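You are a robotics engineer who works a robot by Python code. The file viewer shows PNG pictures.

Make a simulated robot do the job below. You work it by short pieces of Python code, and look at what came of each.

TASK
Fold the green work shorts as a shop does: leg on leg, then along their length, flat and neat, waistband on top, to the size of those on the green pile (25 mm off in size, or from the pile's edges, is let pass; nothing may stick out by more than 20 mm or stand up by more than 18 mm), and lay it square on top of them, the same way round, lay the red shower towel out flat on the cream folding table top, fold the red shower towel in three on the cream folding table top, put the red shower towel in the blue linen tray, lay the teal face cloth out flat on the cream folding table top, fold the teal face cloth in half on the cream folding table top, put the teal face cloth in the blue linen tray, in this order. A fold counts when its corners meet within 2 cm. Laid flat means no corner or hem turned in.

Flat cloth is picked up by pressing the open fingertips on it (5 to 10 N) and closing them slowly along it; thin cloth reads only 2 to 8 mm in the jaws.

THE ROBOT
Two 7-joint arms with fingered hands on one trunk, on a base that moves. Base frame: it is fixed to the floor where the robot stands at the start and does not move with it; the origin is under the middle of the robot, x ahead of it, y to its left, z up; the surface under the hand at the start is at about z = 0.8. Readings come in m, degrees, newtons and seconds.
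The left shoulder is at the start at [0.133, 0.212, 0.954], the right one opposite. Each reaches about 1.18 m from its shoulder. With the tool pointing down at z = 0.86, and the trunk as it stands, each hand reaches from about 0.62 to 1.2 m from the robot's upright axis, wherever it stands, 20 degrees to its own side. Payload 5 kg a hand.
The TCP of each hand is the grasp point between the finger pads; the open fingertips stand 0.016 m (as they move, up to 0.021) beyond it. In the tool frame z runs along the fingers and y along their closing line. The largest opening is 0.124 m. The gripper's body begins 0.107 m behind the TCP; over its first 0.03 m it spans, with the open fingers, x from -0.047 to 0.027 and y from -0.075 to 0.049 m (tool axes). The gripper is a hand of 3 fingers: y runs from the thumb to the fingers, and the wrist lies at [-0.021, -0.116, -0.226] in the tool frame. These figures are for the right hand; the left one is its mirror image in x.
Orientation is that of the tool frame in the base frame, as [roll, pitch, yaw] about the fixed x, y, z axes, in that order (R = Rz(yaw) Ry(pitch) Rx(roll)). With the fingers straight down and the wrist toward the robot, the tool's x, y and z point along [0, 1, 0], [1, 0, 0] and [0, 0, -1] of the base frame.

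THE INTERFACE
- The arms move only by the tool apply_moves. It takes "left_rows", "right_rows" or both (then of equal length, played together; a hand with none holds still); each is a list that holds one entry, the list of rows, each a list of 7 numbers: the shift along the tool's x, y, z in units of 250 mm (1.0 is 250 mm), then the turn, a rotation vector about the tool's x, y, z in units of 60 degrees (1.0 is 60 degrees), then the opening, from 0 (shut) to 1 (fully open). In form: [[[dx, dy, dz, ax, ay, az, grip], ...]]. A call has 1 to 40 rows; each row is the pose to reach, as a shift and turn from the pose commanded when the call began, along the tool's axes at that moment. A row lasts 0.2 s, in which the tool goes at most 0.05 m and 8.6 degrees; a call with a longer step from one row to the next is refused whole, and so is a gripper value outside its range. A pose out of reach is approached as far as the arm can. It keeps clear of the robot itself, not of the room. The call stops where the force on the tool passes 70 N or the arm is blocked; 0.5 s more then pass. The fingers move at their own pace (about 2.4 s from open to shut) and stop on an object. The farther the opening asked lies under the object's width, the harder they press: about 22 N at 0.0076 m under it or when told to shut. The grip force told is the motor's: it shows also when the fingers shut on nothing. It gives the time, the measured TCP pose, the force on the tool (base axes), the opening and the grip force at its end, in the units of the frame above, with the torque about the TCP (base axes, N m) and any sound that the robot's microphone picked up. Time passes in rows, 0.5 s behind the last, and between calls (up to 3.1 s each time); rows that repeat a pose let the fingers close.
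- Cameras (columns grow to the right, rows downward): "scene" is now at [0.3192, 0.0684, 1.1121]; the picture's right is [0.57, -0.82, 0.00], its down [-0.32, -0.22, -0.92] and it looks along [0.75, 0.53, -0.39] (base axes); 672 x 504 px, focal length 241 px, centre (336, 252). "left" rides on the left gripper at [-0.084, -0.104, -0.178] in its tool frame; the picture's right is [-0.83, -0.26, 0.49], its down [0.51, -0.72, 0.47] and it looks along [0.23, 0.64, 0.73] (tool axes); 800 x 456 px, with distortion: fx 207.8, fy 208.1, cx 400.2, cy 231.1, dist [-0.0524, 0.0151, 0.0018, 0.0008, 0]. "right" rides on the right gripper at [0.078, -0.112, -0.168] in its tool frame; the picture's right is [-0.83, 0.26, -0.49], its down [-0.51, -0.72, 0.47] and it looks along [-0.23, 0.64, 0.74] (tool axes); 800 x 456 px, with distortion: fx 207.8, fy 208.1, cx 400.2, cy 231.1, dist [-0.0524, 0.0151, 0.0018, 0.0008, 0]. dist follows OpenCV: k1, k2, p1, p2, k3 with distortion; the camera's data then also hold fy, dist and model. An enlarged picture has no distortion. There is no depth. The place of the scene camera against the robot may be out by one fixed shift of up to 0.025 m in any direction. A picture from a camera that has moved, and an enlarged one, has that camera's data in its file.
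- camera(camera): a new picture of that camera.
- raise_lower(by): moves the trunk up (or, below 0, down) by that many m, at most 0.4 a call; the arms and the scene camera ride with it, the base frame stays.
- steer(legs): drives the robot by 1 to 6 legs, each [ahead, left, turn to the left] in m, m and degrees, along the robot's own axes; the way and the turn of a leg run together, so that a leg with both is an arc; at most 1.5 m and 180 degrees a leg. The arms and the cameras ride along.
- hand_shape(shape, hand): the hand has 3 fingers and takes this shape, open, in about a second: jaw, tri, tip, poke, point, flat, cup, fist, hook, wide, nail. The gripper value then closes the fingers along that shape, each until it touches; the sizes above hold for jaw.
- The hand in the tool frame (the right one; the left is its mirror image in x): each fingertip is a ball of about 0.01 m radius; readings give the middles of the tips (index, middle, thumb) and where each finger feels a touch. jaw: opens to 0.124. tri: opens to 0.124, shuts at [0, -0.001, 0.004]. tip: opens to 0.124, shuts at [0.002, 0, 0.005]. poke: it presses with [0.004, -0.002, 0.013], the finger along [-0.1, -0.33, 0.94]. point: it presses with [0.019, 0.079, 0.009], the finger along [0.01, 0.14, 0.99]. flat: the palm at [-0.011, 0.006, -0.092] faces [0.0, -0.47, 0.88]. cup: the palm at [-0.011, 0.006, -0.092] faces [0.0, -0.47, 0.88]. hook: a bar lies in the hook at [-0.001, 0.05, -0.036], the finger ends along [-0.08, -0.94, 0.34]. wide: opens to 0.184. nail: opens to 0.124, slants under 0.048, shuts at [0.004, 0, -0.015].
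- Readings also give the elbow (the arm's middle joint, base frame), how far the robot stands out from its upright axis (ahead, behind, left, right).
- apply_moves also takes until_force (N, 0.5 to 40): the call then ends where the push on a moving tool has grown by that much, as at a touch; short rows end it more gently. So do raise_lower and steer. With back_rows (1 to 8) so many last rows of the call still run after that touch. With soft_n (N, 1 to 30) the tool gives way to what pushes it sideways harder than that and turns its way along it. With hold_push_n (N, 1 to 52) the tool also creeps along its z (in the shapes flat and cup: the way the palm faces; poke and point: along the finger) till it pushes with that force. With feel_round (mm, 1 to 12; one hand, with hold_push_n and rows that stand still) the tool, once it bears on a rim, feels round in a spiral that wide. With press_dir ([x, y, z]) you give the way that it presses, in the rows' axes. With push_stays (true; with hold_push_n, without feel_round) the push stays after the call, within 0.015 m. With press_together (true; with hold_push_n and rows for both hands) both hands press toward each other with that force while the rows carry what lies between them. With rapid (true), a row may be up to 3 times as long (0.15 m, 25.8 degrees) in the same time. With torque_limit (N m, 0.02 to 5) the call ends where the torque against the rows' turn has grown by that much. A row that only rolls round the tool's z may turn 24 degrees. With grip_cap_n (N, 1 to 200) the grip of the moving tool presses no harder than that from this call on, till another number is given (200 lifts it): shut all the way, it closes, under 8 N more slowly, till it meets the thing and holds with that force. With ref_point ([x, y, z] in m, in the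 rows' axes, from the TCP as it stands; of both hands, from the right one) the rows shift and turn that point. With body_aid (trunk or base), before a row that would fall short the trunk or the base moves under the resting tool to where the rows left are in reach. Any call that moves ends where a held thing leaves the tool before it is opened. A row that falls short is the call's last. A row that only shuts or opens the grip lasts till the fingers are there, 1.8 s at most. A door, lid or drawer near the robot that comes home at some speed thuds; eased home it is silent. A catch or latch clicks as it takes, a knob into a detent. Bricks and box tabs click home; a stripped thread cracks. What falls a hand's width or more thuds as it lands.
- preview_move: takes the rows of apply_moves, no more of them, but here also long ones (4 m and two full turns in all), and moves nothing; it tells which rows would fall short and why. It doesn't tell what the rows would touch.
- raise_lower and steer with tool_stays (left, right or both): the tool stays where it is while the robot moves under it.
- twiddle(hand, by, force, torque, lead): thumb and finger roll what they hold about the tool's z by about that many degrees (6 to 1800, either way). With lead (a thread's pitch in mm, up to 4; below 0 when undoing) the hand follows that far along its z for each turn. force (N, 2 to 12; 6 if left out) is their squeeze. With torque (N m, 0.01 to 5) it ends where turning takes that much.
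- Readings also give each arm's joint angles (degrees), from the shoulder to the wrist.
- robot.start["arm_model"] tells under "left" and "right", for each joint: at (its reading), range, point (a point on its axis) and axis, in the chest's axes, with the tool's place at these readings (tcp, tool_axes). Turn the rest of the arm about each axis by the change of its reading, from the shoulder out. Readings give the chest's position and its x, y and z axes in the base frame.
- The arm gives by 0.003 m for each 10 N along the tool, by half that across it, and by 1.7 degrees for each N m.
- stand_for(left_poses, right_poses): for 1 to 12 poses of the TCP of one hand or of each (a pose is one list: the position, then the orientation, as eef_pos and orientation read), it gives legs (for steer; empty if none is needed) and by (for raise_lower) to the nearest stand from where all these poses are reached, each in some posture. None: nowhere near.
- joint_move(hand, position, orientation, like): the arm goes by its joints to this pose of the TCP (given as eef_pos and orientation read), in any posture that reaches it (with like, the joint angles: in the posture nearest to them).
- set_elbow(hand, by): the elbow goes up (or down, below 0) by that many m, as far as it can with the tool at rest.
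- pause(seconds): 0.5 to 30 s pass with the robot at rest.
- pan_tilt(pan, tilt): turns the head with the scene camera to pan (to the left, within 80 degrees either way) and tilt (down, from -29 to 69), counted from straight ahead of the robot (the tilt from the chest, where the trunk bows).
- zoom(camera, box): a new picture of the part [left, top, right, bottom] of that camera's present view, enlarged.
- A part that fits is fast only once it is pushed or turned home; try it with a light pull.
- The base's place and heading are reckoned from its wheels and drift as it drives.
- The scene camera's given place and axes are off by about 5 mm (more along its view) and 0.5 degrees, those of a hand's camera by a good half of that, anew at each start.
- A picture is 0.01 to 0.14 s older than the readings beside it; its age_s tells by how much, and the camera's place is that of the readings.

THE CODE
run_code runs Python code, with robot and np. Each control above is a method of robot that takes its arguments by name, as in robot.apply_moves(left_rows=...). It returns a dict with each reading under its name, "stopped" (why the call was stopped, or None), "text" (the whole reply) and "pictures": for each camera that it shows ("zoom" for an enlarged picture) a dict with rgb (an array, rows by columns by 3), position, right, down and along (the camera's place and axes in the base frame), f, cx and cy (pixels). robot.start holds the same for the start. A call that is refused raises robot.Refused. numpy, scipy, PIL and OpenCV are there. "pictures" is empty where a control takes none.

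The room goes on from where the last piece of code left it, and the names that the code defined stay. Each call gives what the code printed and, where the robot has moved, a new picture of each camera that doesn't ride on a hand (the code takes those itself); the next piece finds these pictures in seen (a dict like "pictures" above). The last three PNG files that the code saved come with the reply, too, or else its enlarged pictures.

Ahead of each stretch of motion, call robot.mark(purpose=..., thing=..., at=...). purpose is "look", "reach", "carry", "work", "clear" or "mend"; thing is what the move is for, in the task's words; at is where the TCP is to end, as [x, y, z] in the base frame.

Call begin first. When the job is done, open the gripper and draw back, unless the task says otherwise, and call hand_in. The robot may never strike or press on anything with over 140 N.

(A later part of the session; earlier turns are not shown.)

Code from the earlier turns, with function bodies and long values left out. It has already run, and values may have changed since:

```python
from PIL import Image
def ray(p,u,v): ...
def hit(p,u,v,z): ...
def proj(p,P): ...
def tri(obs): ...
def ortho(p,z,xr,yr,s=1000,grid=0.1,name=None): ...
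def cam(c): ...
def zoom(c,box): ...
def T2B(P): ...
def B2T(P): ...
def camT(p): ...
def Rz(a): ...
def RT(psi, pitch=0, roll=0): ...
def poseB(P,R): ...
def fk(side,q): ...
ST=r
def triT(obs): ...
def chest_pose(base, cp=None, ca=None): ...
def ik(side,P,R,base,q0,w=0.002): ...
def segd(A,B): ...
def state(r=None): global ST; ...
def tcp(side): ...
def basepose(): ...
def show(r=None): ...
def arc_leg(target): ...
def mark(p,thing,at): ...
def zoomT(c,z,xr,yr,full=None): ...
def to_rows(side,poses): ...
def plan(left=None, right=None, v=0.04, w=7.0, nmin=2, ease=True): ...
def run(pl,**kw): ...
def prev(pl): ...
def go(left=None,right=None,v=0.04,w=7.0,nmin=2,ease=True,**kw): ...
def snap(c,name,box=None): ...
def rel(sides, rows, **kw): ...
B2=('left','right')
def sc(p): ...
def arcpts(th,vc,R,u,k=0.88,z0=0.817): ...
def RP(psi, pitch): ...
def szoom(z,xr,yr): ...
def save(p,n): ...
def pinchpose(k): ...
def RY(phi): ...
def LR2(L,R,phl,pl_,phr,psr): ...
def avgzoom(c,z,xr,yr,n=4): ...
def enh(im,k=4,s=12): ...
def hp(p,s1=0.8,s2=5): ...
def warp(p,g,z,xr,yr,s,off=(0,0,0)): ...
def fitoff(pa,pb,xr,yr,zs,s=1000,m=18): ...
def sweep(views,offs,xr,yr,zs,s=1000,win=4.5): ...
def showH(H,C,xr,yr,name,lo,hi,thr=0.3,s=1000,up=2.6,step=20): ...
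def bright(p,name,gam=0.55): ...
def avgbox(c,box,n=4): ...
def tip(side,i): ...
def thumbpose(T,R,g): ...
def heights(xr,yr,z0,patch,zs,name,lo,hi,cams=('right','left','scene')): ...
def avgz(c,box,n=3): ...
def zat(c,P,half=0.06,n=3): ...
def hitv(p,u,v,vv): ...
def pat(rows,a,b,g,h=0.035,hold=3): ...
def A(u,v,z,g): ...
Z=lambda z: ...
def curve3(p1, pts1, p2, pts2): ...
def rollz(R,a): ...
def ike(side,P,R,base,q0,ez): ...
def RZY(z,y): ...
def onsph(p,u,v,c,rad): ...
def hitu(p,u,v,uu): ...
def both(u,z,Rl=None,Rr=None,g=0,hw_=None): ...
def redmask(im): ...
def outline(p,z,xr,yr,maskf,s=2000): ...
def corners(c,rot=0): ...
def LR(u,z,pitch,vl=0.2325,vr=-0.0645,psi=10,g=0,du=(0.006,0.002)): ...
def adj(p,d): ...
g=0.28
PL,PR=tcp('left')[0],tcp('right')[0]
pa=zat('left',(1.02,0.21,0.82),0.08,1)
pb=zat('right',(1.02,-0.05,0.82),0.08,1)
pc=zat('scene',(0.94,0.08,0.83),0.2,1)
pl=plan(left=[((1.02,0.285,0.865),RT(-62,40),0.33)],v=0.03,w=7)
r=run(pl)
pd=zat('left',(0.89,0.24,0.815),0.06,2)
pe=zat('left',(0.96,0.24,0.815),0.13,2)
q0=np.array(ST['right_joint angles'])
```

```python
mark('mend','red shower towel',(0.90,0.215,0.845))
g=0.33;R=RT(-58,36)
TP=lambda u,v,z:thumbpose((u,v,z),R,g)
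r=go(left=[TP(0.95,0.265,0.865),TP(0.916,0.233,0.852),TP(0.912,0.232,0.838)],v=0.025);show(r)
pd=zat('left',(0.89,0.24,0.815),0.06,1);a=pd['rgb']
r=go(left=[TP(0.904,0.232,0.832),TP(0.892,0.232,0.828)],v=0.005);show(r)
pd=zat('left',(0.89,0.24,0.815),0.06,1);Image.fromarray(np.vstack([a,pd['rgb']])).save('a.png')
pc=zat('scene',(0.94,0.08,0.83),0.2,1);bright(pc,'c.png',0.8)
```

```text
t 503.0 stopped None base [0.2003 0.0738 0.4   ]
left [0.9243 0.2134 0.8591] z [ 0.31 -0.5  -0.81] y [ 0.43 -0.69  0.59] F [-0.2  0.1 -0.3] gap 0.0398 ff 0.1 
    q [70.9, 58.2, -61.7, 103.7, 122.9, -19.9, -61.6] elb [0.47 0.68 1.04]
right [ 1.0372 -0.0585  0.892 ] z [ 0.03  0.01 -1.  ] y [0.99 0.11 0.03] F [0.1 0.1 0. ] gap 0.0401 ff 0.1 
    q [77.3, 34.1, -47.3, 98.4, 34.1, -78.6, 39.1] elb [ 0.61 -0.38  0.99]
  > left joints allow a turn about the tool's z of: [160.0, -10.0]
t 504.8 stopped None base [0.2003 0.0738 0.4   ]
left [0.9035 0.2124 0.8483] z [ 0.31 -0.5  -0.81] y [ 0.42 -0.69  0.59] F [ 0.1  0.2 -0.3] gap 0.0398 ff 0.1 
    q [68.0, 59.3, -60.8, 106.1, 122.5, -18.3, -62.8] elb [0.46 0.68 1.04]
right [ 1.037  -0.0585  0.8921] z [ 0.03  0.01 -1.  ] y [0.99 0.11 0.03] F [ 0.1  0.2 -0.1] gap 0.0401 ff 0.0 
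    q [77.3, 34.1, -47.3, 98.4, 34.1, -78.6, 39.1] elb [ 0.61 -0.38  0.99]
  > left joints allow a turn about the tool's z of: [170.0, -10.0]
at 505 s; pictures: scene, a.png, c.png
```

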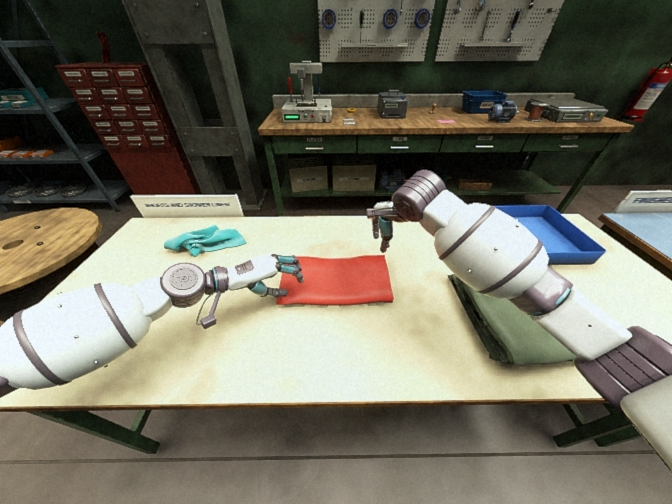

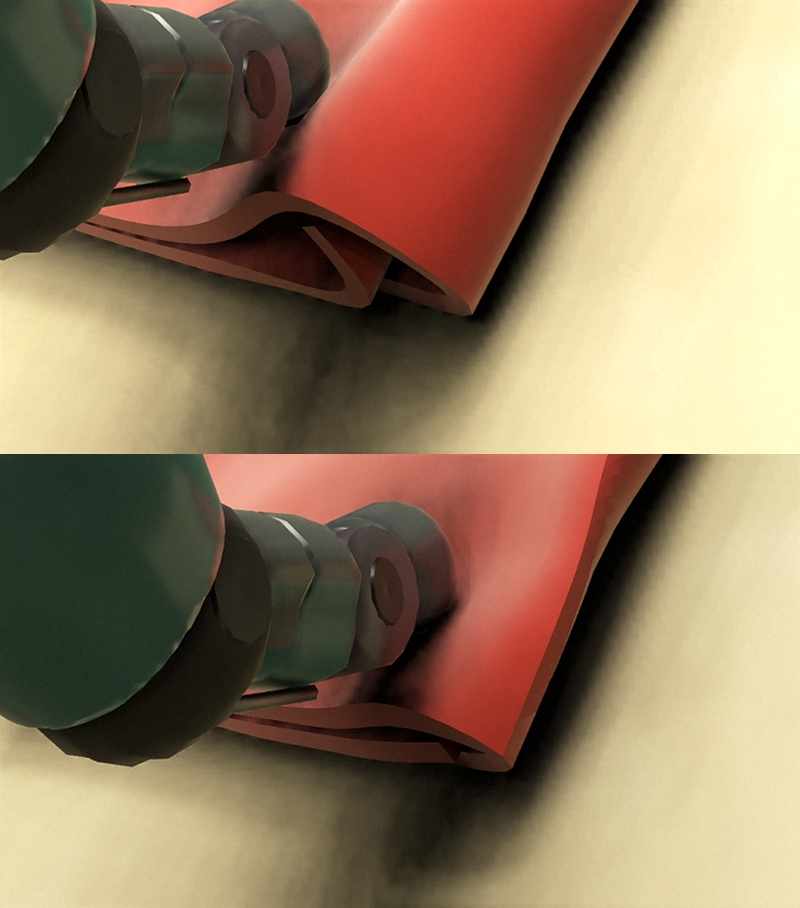

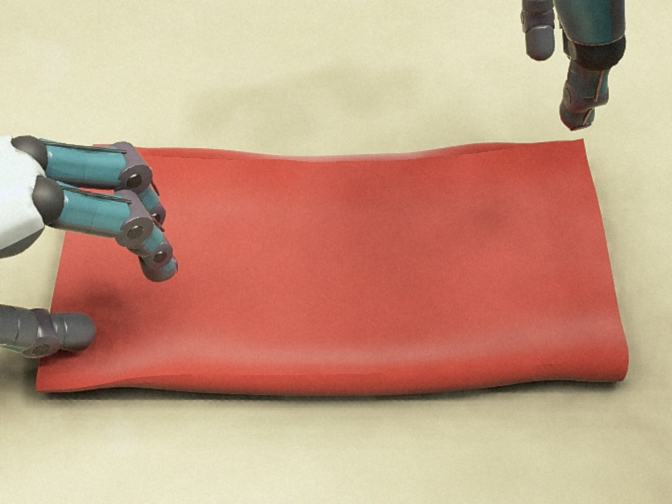

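```python
r=go(left=[TP(0.886,0.232,0.8225),TP(0.885,0.232,0.8205)],v=0.003);show(r)
r=go(left=[TP(0.885,0.233,0.84),TP(0.93,0.27,0.862),TP(0.99,0.29,0.858)],v=0.025);show(r)
pd=zat('left',(0.89,0.24,0.815),0.06,2);bright(pd,'a.png',0.7)
pe=zat('left',(0.96,0.24,0.815),0.13,2);bright(pe,'b.png',0.7)
pc=zat('scene',(0.94,0.08,0.83),0.2,1);bright(pc,'c.png',0.8)
```

```text
t 506.3 stopped None base [0.2003 0.0738 0.4   ]
left [0.8979 0.2119 0.8421] z [ 0.31 -0.5  -0.81] y [ 0.43 -0.68  0.59] F [1.2 0.7 2.4] gap 0.0398 ff 0.1 
    q [67.5, 59.7, -61.2, 106.7, 121.8, -17.3, -62.2] elb [0.45 0.68 1.04]
right [ 1.037  -0.0586  0.8921] z [ 0.03  0.01 -1.  ] y [0.99 0.11 0.03] F [ 0.2 -0.1  0. ] gap 0.0401 ff 0.1 
    q [77.3, 34.1, -47.3, 98.4, 34.1, -78.6, 39.1] elb [ 0.61 -0.38  0.99]
  > left joints allow a turn about the tool's z of: [170.0, -10.0]
t 508.2 stopped None base [0.2003 0.0738 0.4   ]
left [1.0016 0.2706 0.8776] z [ 0.32 -0.5  -0.81] y [ 0.43 -0.68  0.59] F [-0.2  0.2 -0.5] gap 0.041 ff 0.1 
    q [72.9, 54.2, -55.4, 90.6, 128.5, -31.3, -68.2] elb [0.5  0.66 1.03]
right [ 1.0373 -0.0585  0.892 ] z [ 0.03  0.01 -1.  ] y [0.99 0.11 0.03] F [ 0.   0.  -0.3] gap 0.0401 ff 0.0 
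    q [77.4, 34.1, -47.2, 98.5, 34.1, -78.7, 39.1] elb [ 0.61 -0.38  0.99]
  > left joints allow a turn about the tool's z of: [140.0, -20.0]
at 508 s; pictures: scene, a.png, b.png, c.png
```

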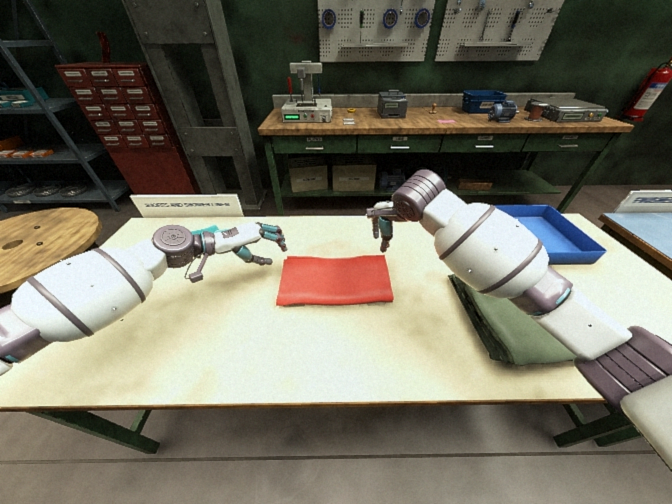

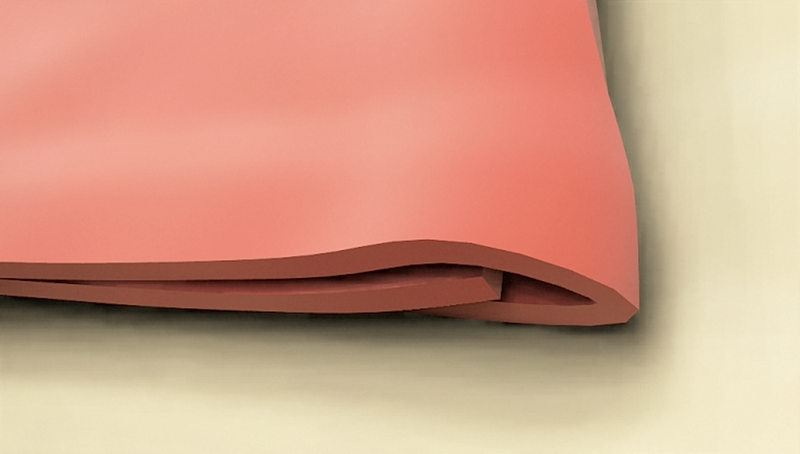

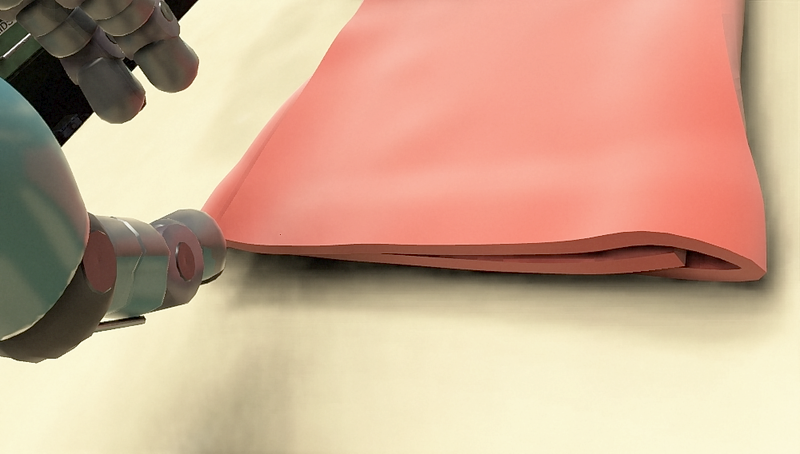

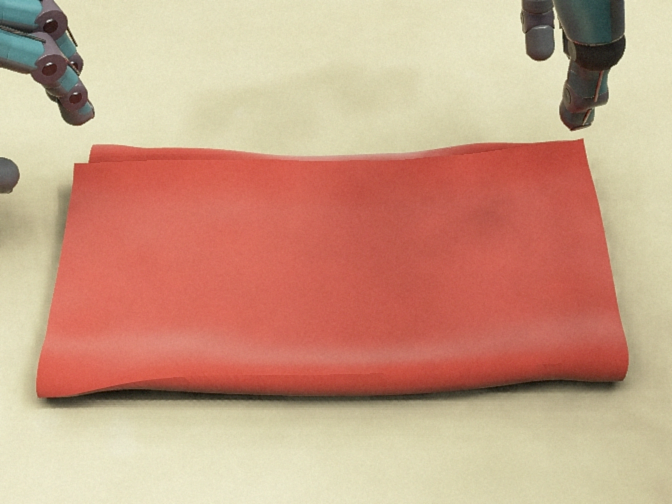

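```python
for n,(u,v) in dict(tip=(499,298),nose=(637,312),nosein=(592,302)).items(): print(n,hit(pd,u,v,0.808).round(4),hitv(pd,u,v,0.251).round(4))
print('top corner',hit(pc,75,163,0.824).round(4),'nose1',hit(pc,93,145,0.818).round(4),'nose2',hit(pc,38,395,0.806).round(4))
print('R top corner',hit(pc,583,139,0.826).round(4),'nose2',hit(pc,622,381,0.812).round(4))
```

```text
tip [0.8781 0.2467 0.808 ] [0.876  0.251  0.8133]
nose [0.8622 0.2479 0.808 ] [0.8611 0.251  0.8118]
nosein [0.8672 0.2467 0.808 ] [0.8654 0.251  0.8133]
top corner [1.0217 0.2502 0.824 ] nose1 [1.0455 0.243  0.818 ] nose2 [0.8538 0.245  0.806 ]
R top corner [ 1.0451 -0.0825  0.826 ] nose2 [ 0.8612 -0.0799  0.812 ]
at 508 s; pictures: none, as the robot has not moved
```

```python
mark('mend','red shower towel',(1.01,0.21,0.846))
r=go(left=[TP(0.985,0.25,0.852),TP(0.985,0.232,0.84),TP(0.985,0.231,0.8255)],v=0.015);show(r)
r=go(left=[TP(1.0,0.229,0.8255)],v=0.004);show(r)
r=go(left=[TP(1.0,0.231,0.84),TP(1.015,0.27,0.86),TP(1.02,0.295,0.86)],v=0.025);show(r)
pd=zat('left',(0.89,0.24,0.815),0.06,2);pe=zat('left',(0.96,0.24,0.815),0.13,2);Image.fromarray(np.vstack([pd['rgb'],pe['rgb']])).save('a.png')
pc=zat('scene',(0.94,0.08,0.83),0.2,1);bright(pc,'c.png',0.8)
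```

```text
t 510.0 stopped None base [0.2003 0.0738 0.4   ]
left [0.9966 0.2119 0.8468] z [ 0.31 -0.5  -0.81] y [ 0.42 -0.69  0.59] F [-0.2  0.2  0. ] gap 0.041 ff 0.1 
    q [72.9, 50.3, -59.1, 91.4, 124.3, -26.4, -66.1] elb [0.51 0.64 1.02]
right [ 1.0371 -0.0586  0.8923] z [ 0.03  0.01 -1.  ] y [0.99 0.11 0.03] F [ 0.2 -0.1 -0.2] gap 0.0401 ff 0.1 
    q [77.3, 34.1, -47.3, 98.4, 34.1, -78.6, 39.1] elb [ 0.61 -0.38  0.99]
  > left joints allow a turn about the tool's z of: [150.0, -20.0]
t 511.7 stopped None base [0.2003 0.0738 0.4   ]
left [1.0129 0.2096 0.8457] z [ 0.31 -0.5  -0.81] y [ 0.43 -0.68  0.59] F [-0.5 -0.   0.3] gap 0.0409 ff 0.0 
    q [73.8, 48.6, -59.0, 88.9, 123.7, -27.1, -65.6] elb [0.53 0.63 1.01]
right [ 1.037  -0.0585  0.8923] z [ 0.03  0.01 -1.  ] y [0.99 0.11 0.03] F [ 0.2  0.2 -0.1] gap 0.0401 ff 0.0 
    q [77.3, 34.1, -47.3, 98.4, 34.1, -78.6, 39.1] elb [ 0.61 -0.38  0.99]
  > left joints allow a turn about the tool's z of: [140.0, -20.0]
t 513.2 stopped None base [0.2003 0.0738 0.4   ]
left [1.0322 0.275  0.88  ] z [ 0.3  -0.5  -0.81] y [ 0.43 -0.69  0.58] F [ 0.1  0.2 -0.6] gap 0.0412 ff 0.1 
    q [75.8, 51.2, -55.9, 84.7, 129.2, -34.9, -69.3] elb [0.52 0.64 1.03]
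right [ 1.037  -0.0586  0.8919] z [ 0.03  0.01 -1.  ] y [0.99 0.11 0.03] F [-0.2 -0.2 -0.3] gap 0.0401 ff 0.1 
    q [77.3, 34.1, -47.2, 98.5, 34.1, -78.7, 39.1] elb [ 0.61 -0.38  0.99]
  > left joints allow a turn about the tool's z of: [140.0, -20.0]
at 513 s; pictures: scene, a.png, c.png
```

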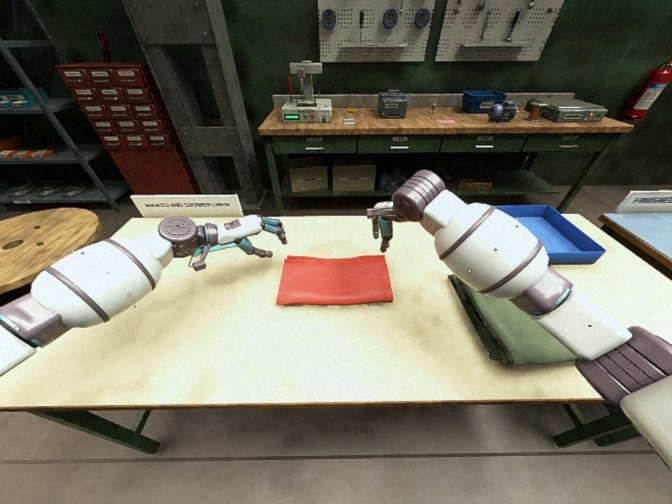

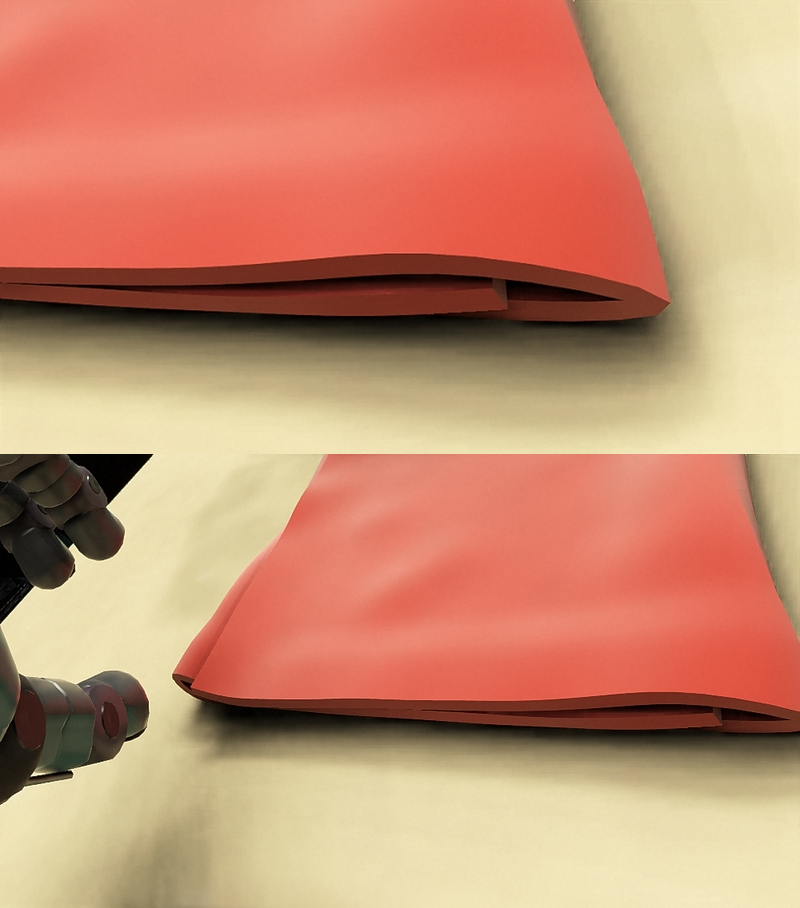

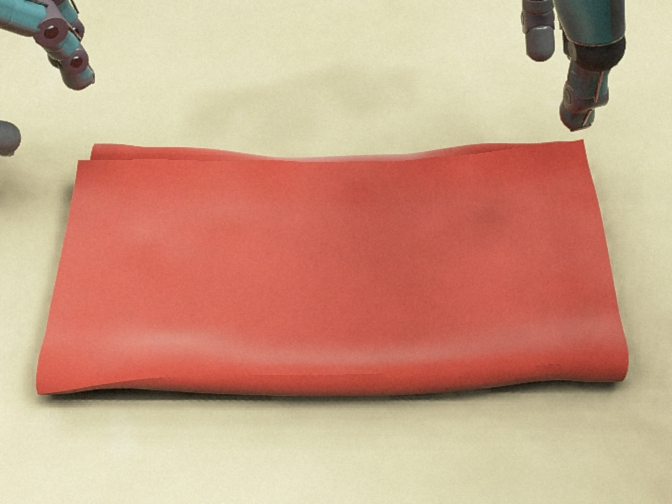

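```python
for n,(u,v) in dict(tip=(507,308),nose=(668,303),nosein=(622,298)).items(): print(n,hitv(pd,u,v,0.252).round(4),hitv(pd,u,v,0.248).round(4))
print('top corner',tri([(adj(pe,(-0.010,-0.005,0)),187,236),(pc,78,160)]),'nose1',tri([(adj(pe,(-0.010,-0.005,0)),174,222),(pc,93,144)]),'nose2',tri([(adj(pd,(-0.010,-0.005,0)),668,303),(pc,37,392)]))
pf=zat('left',(1.04,0.245,0.815),0.03,2);bright(pf,'a.png',0.7)
```

```text
tip [0.8787 0.252  0.8128] [0.8798 0.248  0.8079]
nose [0.8627 0.252  0.8149] [0.8633 0.248  0.8101]
nosein [0.8667 0.252  0.8155] [0.8674 0.248  0.8107]
top corner (array([1.0274, 0.2497, 0.8227]), [0.001, 0.001]) nose1 (array([1.0419, 0.242 , 0.8224]), [0.0, 0.0]) nose2 (array([0.8527, 0.2444, 0.8113]), [0.0006, 0.0006])
at 513 s; pictures: a.png
```

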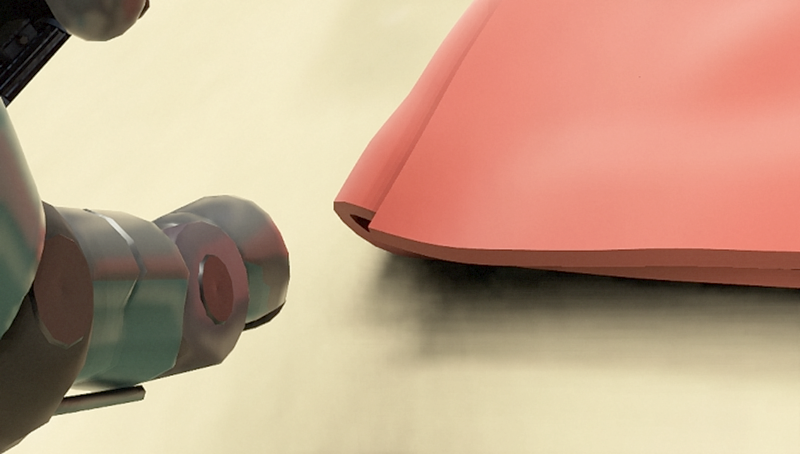

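```python
mark('look','red shower towel',(1.0,-0.105,0.885))
r=robot.set_elbow(hand='right',by=0.13);show(r)
pl=plan(right=[((1.01,-0.105,0.885),RT(52,32),0.33)],v=0.03,w=7);prev(pl)
r=run(pl);show(r)
pd=zat('right',(0.885,-0.08,0.815),0.06,2);bright(pd,'a.png',0.7)
pe=zat('right',(0.96,-0.08,0.815),0.13,2);bright(pe,'b.png',0.7)
```

```text
t 514.8 stopped None base [0.2003 0.0738 0.4   ]
left [1.0322 0.2751 0.88  ] z [ 0.3  -0.5  -0.81] y [ 0.43 -0.69  0.58] F [-0.   0.2 -0.4] gap 0.0412 ff 0.0 
    q [75.9, 51.3, -56.0, 84.8, 129.1, -34.8, -69.1] elb [0.52 0.64 1.03]
right [ 1.0371 -0.0584  0.8922] z [ 0.03  0.01 -1.  ] y [0.99 0.1  0.03] F [ 0.3 -0.1  0.2] gap 0.0402 ff 0.0 
    q [99.1, 42.8, -78.8, 98.6, 45.3, -65.7, 55.6] elb [ 0.63 -0.43  1.12]
rows 10 every row is in reach
right fingertips at the last pose, as now bent (base frame): [[0.987, 0.268, 0.897], [1.011, 0.26, 0.897], [0.979, 0.215, 0.865]]
t 517.3 stopped None base [0.2003 0.0738 0.4   ]
left [1.0321 0.2751 0.88  ] z [ 0.3  -0.5  -0.81] y [ 0.43 -0.69  0.58] F [-0.2  0.2 -0.5] gap 0.0412 ff 0.1 
    q [75.9, 51.3, -56.0, 84.7, 129.1, -34.8, -69.2] elb [0.52 0.64 1.03]
right [ 1.0106 -0.1047  0.886 ] z [ 0.33  0.42 -0.85] y [0.52 0.67 0.53] F [0.2 0.9 0.1] gap 0.0402 ff 0.1 
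    q [82.9, 57.2, -68.7, 95.1, 117.9, -21.0, -50.7] elb [ 0.52 -0.52  1.08]
  > right joints allow a turn about the tool's z of: [0.0, -150.0]
at 517 s; pictures: scene, a.png, b.png
```

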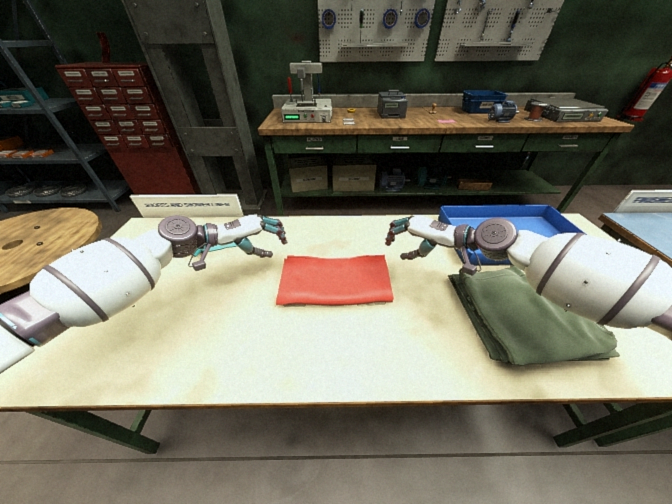

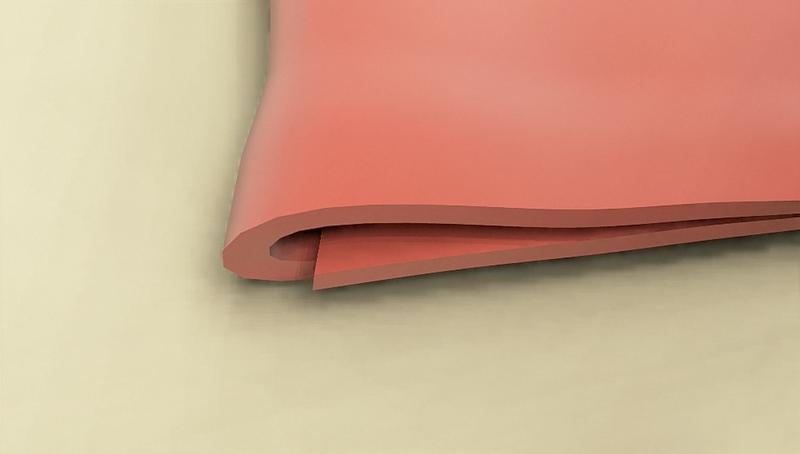

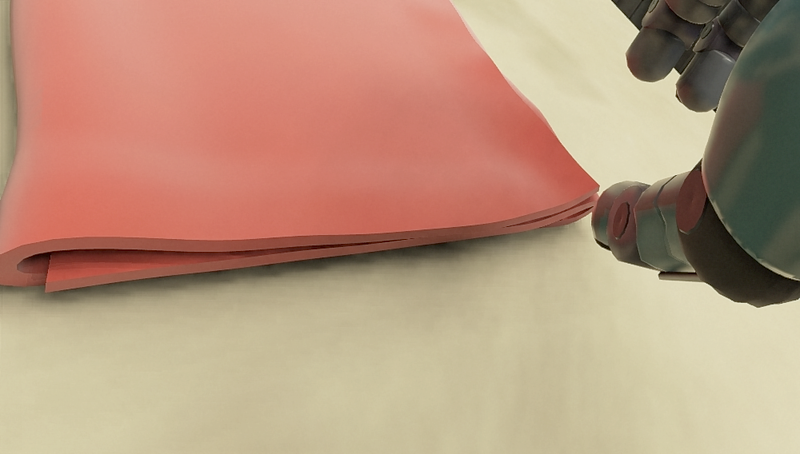

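```python
mark('work','red shower towel',(1.012,0.207,0.844))
pl=plan(left=[TP(0.995,0.25,0.855),TP(0.988,0.234,0.84),TP(0.988,0.233,0.8228)],right=[((1.02,-0.085,0.89),RT(35,20),0.36),((1.028,-0.065,0.892),RT(18,9),0.38),((1.03,-0.058,0.892),RT(8,2),0.4)],v=0.015,w=7)
r=run(pl);show(r)
r=go(left=[TP(1.002,0.228,0.8228)],v=0.004);show(r)
r=go(left=[TP(1.002,0.23,0.84),TP(1.015,0.262,0.862)],v=0.02);show(r)
pd=zat('left',(0.89,0.24,0.815),0.06,2);pe=zat('left',(1.02,0.24,0.815),0.06,2);Image.fromarray(np.vstack([pd['rgb'],pe['rgb']])).save('a.png')
pc=zat('scene',(0.94,0.08,0.83),0.2,1);bright(pc,'c.png',0.8)
```

```text
t 519.9 stopped None base [0.2003 0.0738 0.4   ]
left [1.0004 0.2138 0.8437] z [ 0.31 -0.49 -0.81] y [ 0.43 -0.69  0.59] F [-0.2  0.9  1.7] gap 0.0412 ff 0.2 
    q [73.4, 50.2, -59.6, 90.9, 124.3, -25.9, -65.9] elb [0.52 0.64 1.02]
right [ 1.0297 -0.0581  0.8911] z [ 0.03  0.   -1.  ] y [0.99 0.14 0.03] F [ 0.4 -0.4 -0.1] gap 0.0484 ff 0.0 
    q [97.6, 43.4, -77.3, 99.7, 45.2, -65.5, 53.4] elb [ 0.63 -0.44  1.11]
  > left joints allow a turn about the tool's z of: [150.0, -20.0]
  > right joints allow a turn about the tool's z of: [130.0, -200.0]
t 521.6 stopped None base [0.2003 0.0738 0.4   ]
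left [1.0132 0.2085 0.8436] z [ 0.31 -0.5  -0.81] y [ 0.43 -0.68  0.59] F [-2.   0.8  1.7] gap 0.0418 ff 0.1 
    q [74.0, 48.5, -59.3, 88.7, 124.2, -27.0, -65.8] elb [0.53 0.62 1.01]
right [ 1.0293 -0.0579  0.8912] z [ 0.03  0.   -1.  ] y [0.99 0.14 0.03] F [ 0.4 -0.3 -0.1] gap 0.0484 ff 0.1 
    q [97.6, 43.4, -77.3, 99.7, 45.2, -65.5, 53.3] elb [ 0.63 -0.44  1.11]
  > left joints allow a turn about the tool's z of: [140.0, -20.0]
t 523.5 stopped None base [0.2003 0.0738 0.4   ]
left [1.0286 0.2416 0.8812] z [ 0.31 -0.5  -0.81] y [ 0.42 -0.69  0.59] F [-0.3  0.  -0.7] gap 0.0384 ff 0.0 
    q [76.6, 50.3, -57.9, 87.2, 127.0, -31.2, -66.9] elb [0.53 0.64 1.03]
right [ 1.0299 -0.058   0.8907] z [ 0.03  0.   -1.  ] y [0.99 0.14 0.03] F [ 0.2 -0.2  0. ] gap 0.0484 ff 0.1 
    q [97.6, 43.4, -77.3, 99.7, 45.1, -65.4, 53.3] elb [ 0.63 -0.44  1.11]
  > left joints allow a turn about the tool's z of: [140.0, -20.0]
at 524 s; pictures: scene, a.png, c.png
```

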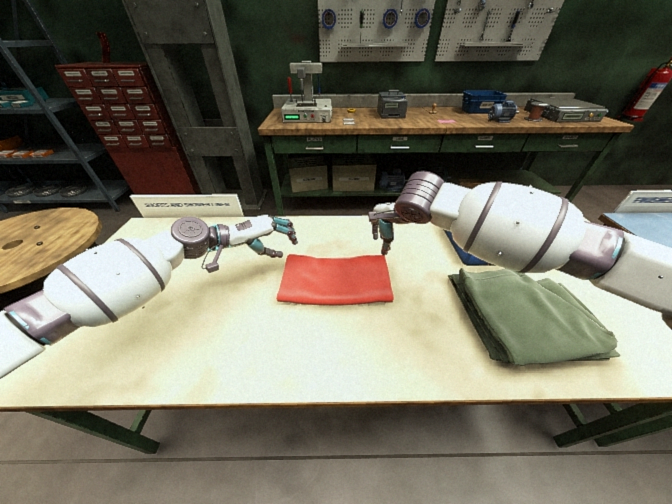

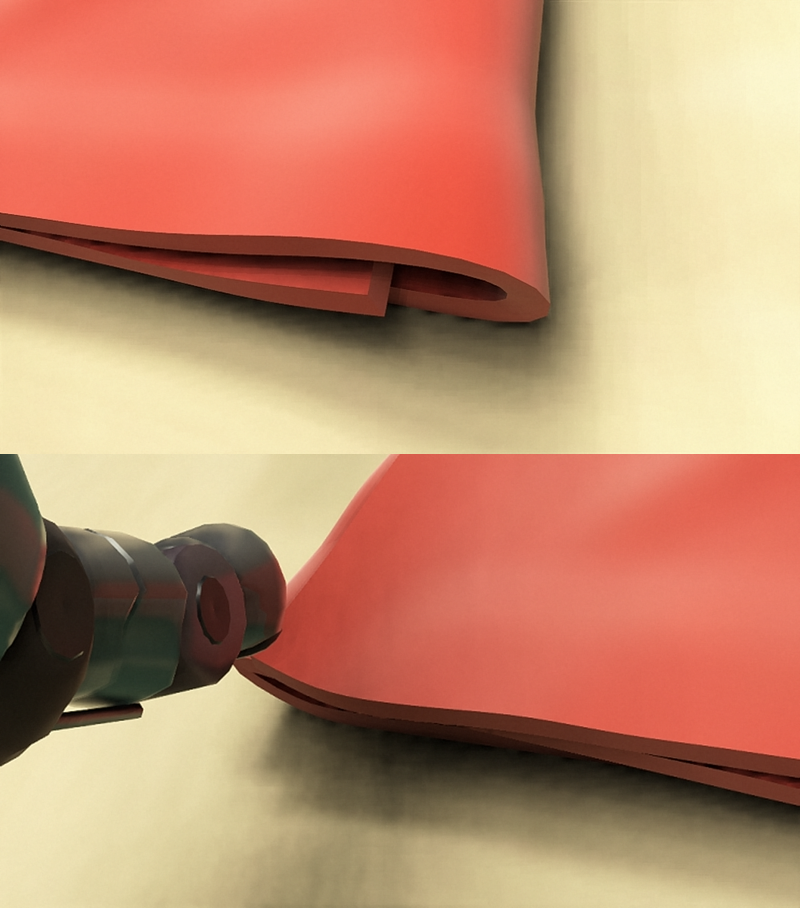

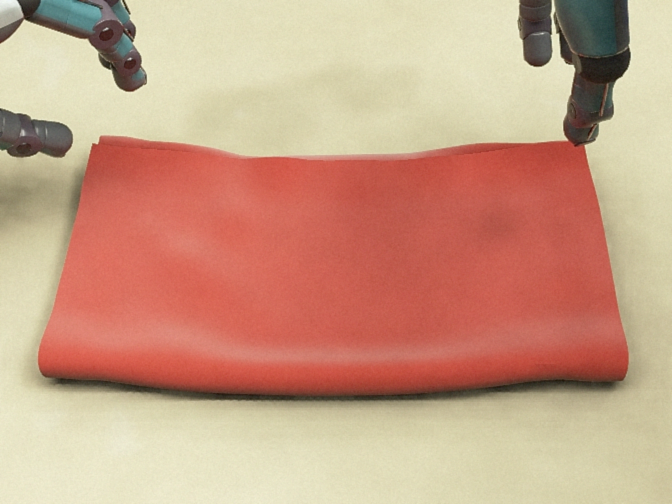

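```python
dL=(-0.010,-0.005,0)
n2=tri([(adj(pd,dL),549,305),(pc,39,368)]);print('nose2',n2)
print('inner tip',[hit(adj(pd,dL),385,315,z).round(4) for z in(0.802,0.806,0.81)])
print('top corner',tri([(adj(pe,dL),250,203),(pc,92,144)]),'nose1',tri([(adj(pe,dL),233,208),(pc,101,137)]))
```

```text
nose2 (array([0.8634, 0.2447, 0.8171]), [0.0004, 0.0004])
inner tip [array([0.8861, 0.2406, 0.802 ]), array([0.8848, 0.243 , 0.806 ]), array([0.8834, 0.2455, 0.81  ])]
top corner (array([1.0388, 0.2417, 0.8257]), [0.0004, 0.0004]) nose1 (array([1.0527, 0.2387, 0.8193]), [0.0004, 0.0004])
at 524 s; pictures: none, as the robot has not moved
```

```python
mark('mend','red shower towel',(1.008,0.207,0.846))
r=go(left=[TP(0.99,0.245,0.853),TP(0.975,0.229,0.84),TP(0.975,0.228,0.8255)],v=0.015);show(r)
r=go(left=[TP(0.995,0.227,0.8253)],v=0.005);show(r)
pd=zat('left',(0.89,0.24,0.815),0.06,2);bright(pd,'a.png',0.8)
pc=zat('scene',(0.94,0.08,0.83),0.2,1);bright(pc,'c.png',0.8)
```

```text
t 525.4 stopped None base [0.2003 0.0738 0.4   ]
left [0.9867 0.209  0.8466] z [ 0.31 -0.49 -0.81] y [ 0.43 -0.69  0.58] F [-0.2  0.2  0.4] gap 0.0383 ff 0.2 
    q [73.6, 51.4, -60.8, 93.3, 123.7, -24.8, -64.4] elb [0.51 0.64 1.02]
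right [ 1.0298 -0.0581  0.8911] z [ 0.03  0.   -1.  ] y [0.99 0.14 0.03] F [ 0.4 -0.1  0. ] gap 0.0484 ff 0.0 
    q [97.6, 43.4, -77.3, 99.7, 45.1, -65.4, 53.3] elb [ 0.63 -0.44  1.11]
  > left joints allow a turn about the tool's z of: [150.0, -10.0]
t 527.0 stopped None base [0.2003 0.0738 0.4   ]
left [1.0067 0.2076 0.8458] z [ 0.31 -0.5  -0.81] y [ 0.44 -0.68  0.59] F [-1.  -0.2  0.4] gap 0.0389 ff 0.1 
    q [74.0, 49.3, -59.8, 90.1, 123.7, -26.2, -64.9] elb [0.52 0.63 1.01]
right [ 1.0297 -0.058   0.8908] z [ 0.03  0.   -1.  ] y [0.99 0.14 0.03] F [0.5 0.1 0. ] gap 0.0484 ff 0.0 
    q [97.6, 43.4, -77.3, 99.7, 45.1, -65.4, 53.3] elb [ 0.63 -0.44  1.11]
  > left joints allow a turn about the tool's z of: [150.0, -20.0]
at 527 s; pictures: scene, a.png, c.png
```

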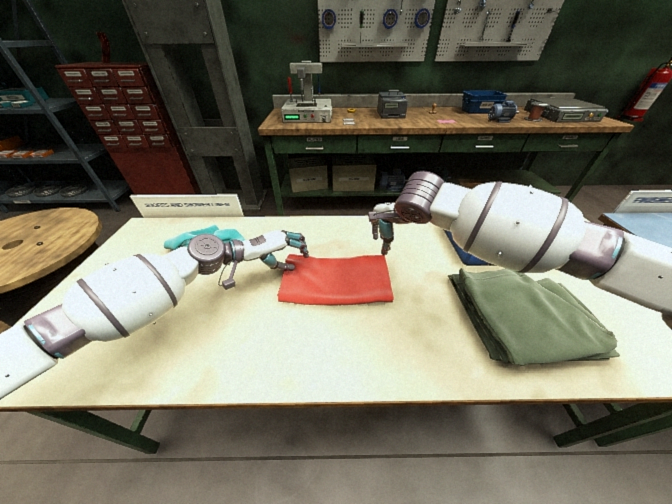

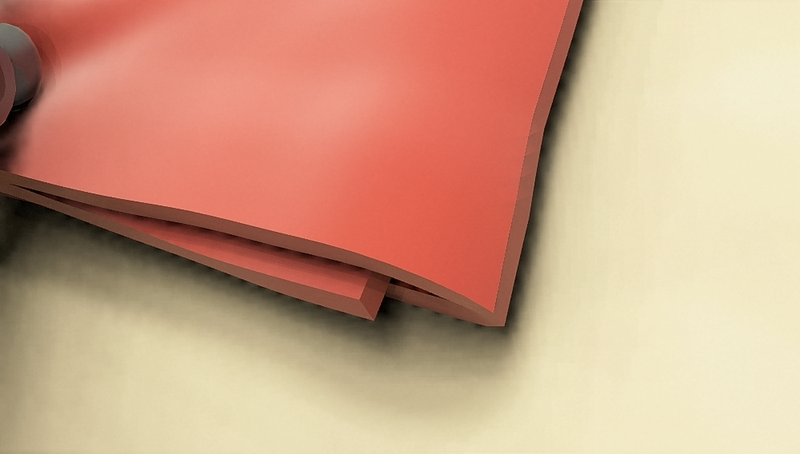

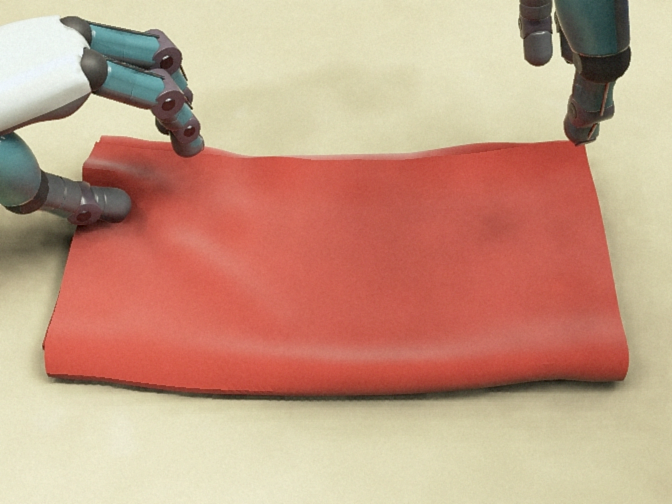

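```python
r=go(left=[TP(0.995,0.229,0.842),TP(1.0,0.262,0.864)],v=0.02);show(r)
pd=zat('left',(0.89,0.24,0.815),0.06,2);pe=zat('left',(1.02,0.24,0.815),0.06,2);Image.fromarray(np.vstack([pd['rgb'],pe['rgb']])).save('a.png')
pc=zat('scene',(0.94,0.08,0.83),0.2,1);bright(pc,'c.png',0.8)
```

```text
t 528.5 stopped None base [0.2003 0.0738 0.4   ]
left [1.0121 0.2423 0.8841] z [ 0.31 -0.5  -0.81] y [ 0.43 -0.69  0.59] F [-0.1  0.  -0.5] gap 0.0398 ff 0.1 
    q [75.7, 52.1, -58.0, 90.2, 126.2, -29.8, -65.3] elb [0.52 0.65 1.04]
right [ 1.0299 -0.0581  0.8907] z [ 0.03  0.   -1.  ] y [0.99 0.14 0.03] F [ 0.2  0.  -0.1] gap 0.0484 ff 0.0 
    q [97.6, 43.4, -77.4, 99.6, 45.1, -65.4, 53.3] elb [ 0.63 -0.44  1.11]
  > left joints allow a turn about the tool's z of: [140.0, -20.0]
at 528 s; pictures: scene, a.png, c.png
```

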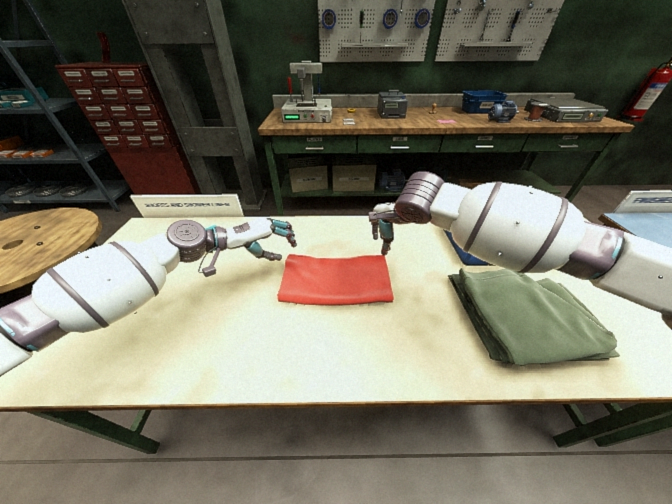

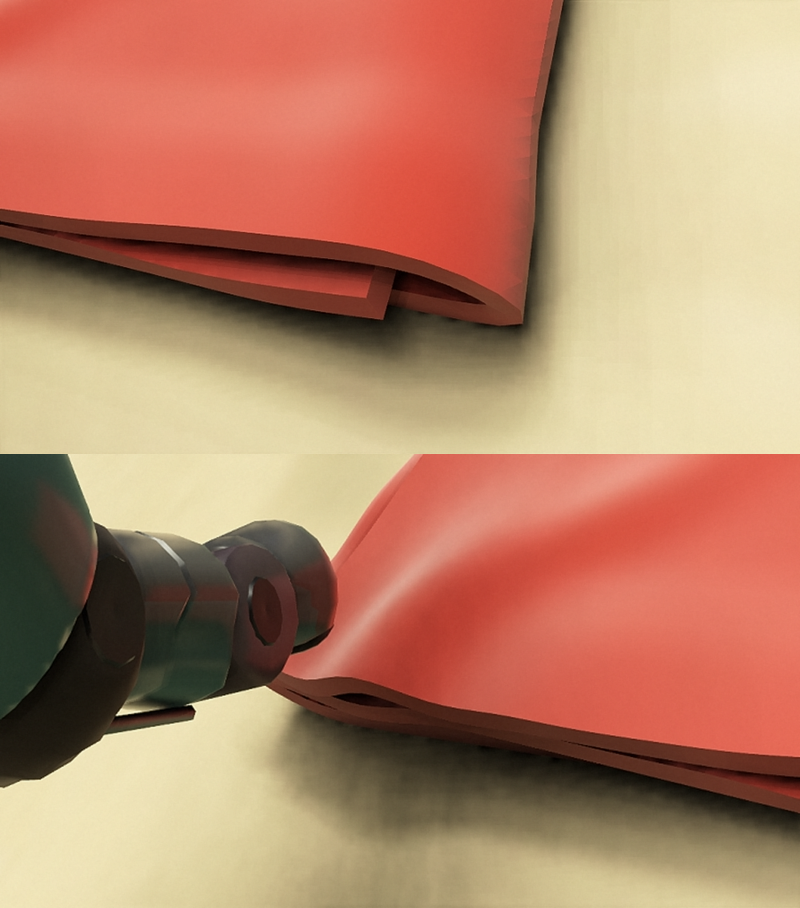

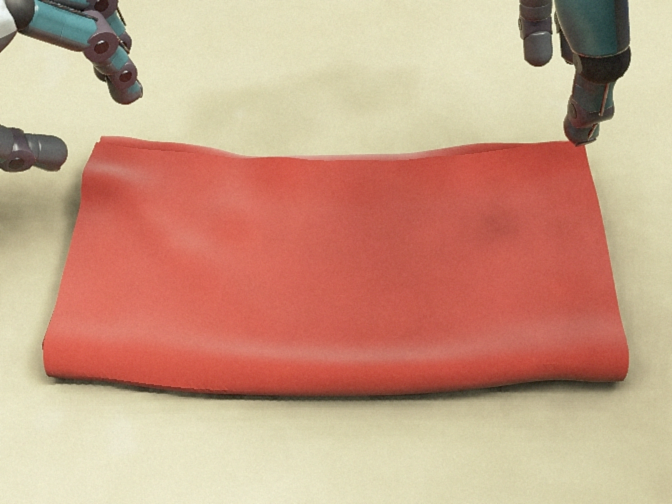

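```python
g=0.34;Rl=RT(-6,-6);Rr=RT(6,-6)
Pl=np.array([1.044,0.221,0.845]);Pr=np.array([1.031,-0.056,0.842])
mark('reach','red shower towel',Pl)
pl=plan(left=[(Pl+[0,0.005,0.04],RT(-15,2),g),(Pl,Rl,g)],right=[(Pr+[0,0,0.04],Rr,g),(Pr,Rr,g)],v=0.025,w=7);prev(pl)
r=run(pl);show(r)
pa=zat('left',(1.05,0.22,0.815),0.06,1);pb=zat('right',(1.04,-0.056,0.815),0.06,1);Image.fromarray(np.vstack([pa['rgb'],pb['rgb']])).save('a.png')
a=ortho(pa,0.82,(0.99,1.10),(0.16,0.28),s=3300,grid=0.02);b=ortho(pb,0.82,(0.99,1.10),(-0.12,0.0),s=3300,grid=0.02);Image.fromarray(np.hstack([a,b])).save('b.png')
```

```text
rows 12 every row is in reach
left fingertips at the last pose, as now bent (base frame): [[0.941, 0.555, 0.837], [0.935, 0.579, 0.837], [0.88, 0.55, 0.844]]
right fingertips at the last pose, as now bent (base frame): [[1.017, 0.312, 0.834], [1.027, 0.291, 0.834], [0.957, 0.276, 0.842]]
t 531.4 stopped None base [0.2003 0.0738 0.4   ]
left [1.0442 0.2211 0.8453] z [-0.1   0.01 -0.99] y [ 0.99 -0.1  -0.1 ] F [-0.2 -0.2  0. ] gap 0.0413 ff 0.2 
    q [101.5, 39.6, -84.6, 90.2, 53.8, -63.7, 50.8] elb [0.65 0.57 1.13]
right [ 1.0312 -0.0564  0.8418] z [-0.1  -0.01 -0.99] y [ 0.99  0.1  -0.1 ] F [ 0.5 -0.1 -0.1] gap 0.0422 ff 0.0 
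    q [96.8, 39.8, -78.7, 92.8, 50.2, -67.5, 51.3] elb [ 0.64 -0.41  1.1 ]
  > left joints allow a turn about the tool's z of: [140.0, -160.0]
  > right joints allow a turn about the tool's z of: [150.0, -180.0]
at 531 s; pictures: scene, a.png, b.png
```

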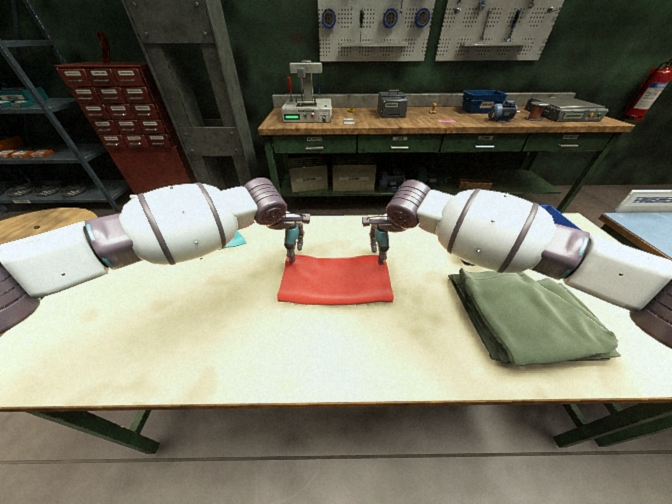

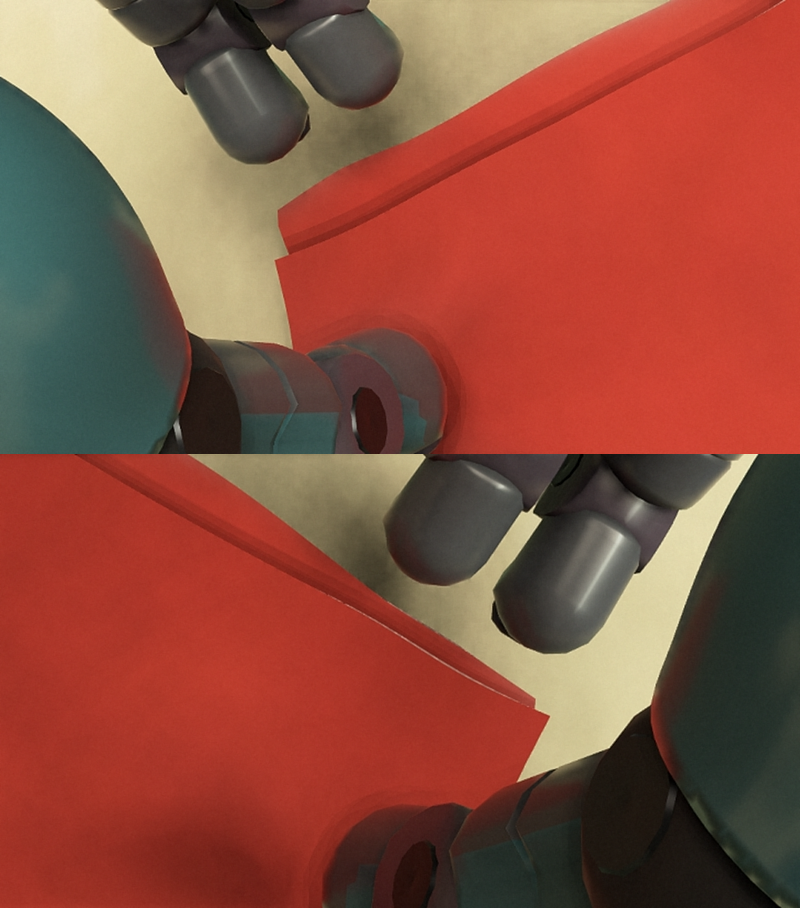

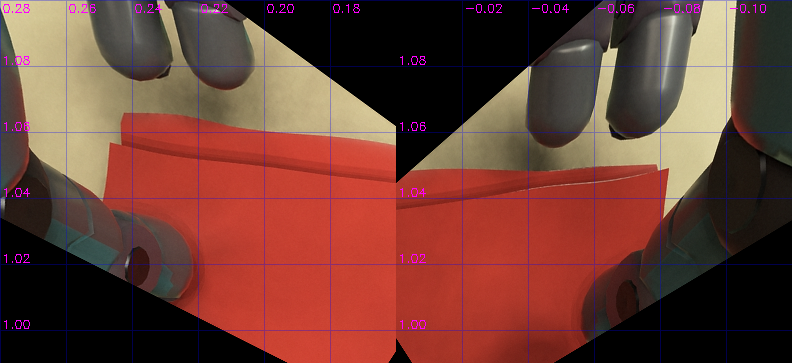

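```python
Rl=RT(-6,-8.5);Rr=RT(6,-8.5)
r=go(left=[((1.043,0.221,0.8245),Rl,g)],right=[((1.030,-0.056,0.821),Rr,g)],v=0.012);show(r)
mark('work','red shower towel',(1.023,0.221,0.823))
n=8
rows=[((0,0,0),g)]*3+[((-0.019*i/n,0,0.0),g*(1-i/n)) for i in range(1,n+1)]+[((-0.019,0,0),0.0)]*2
r=rel(B2,rows,hold_push_n=4);show(r)
pa=zat('left',tcp('left')[0],0.06,1);pb=zat('right',tcp('right')[0],0.06,1);Image.fromarray(np.vstack([pa['rgb'],pb['rgb']])).save('a.png')
pc=zat('scene',(0.94,0.08,0.83),0.2,1);bright(pc,'c.png',0.8)
```

```text
t 532.8 stopped None base [0.2003 0.0738 0.4   ]
left [1.0436 0.2208 0.8243] z [-0.15  0.02 -0.99] y [ 0.98 -0.1  -0.15] F [ 0.1 -0.1  0.8] gap 0.0415 ff 0.0 
    q [101.1, 38.4, -85.6, 87.5, 55.8, -63.4, 49.2] elb [0.65 0.56 1.12]
right [ 1.0303 -0.0563  0.8208] z [-0.15 -0.02 -0.99] y [ 0.98  0.1  -0.15] F [1.  0.1 0.4] gap 0.0428 ff 0.1 
    q [96.0, 38.5, -79.0, 90.2, 51.6, -67.8, 49.8] elb [ 0.65 -0.41  1.09]
  > left joints allow a turn about the tool's z of: [120.0, -150.0]
  > right joints allow a turn about the tool's z of: [150.0, -140.0]
t 535.9 stopped None base [0.2003 0.0738 0.4   ]
left [1.025  0.2207 0.8224] z [-0.14  0.01 -0.99] y [ 0.98 -0.1  -0.14] F [ 3.6 -1.6  3.8] gap 0.0112 ff 22.0 
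    q [100.2, 40.0, -85.4, 91.0, 54.3, -64.0, 51.3] elb [0.64 0.57 1.12]
right [ 1.0115 -0.057   0.8197] z [-0.15 -0.02 -0.99] y [ 0.98  0.1  -0.15] F [4.  0.6 4.7] gap 0.0122 ff 22.2 
    q [95.1, 39.9, -78.8, 93.5, 50.5, -68.8, 51.6] elb [ 0.64 -0.41  1.09]
  > left_mean force: [3.98, 0.46, 4.01]
  > right_mean force: [3.88, 1.13, 4.9]
  > left joints allow a turn about the tool's z of: [140.0, -160.0]
  > right joints allow a turn about the tool's z of: [150.0, -190.0]
at 536 s; pictures: scene, a.png, c.png
```

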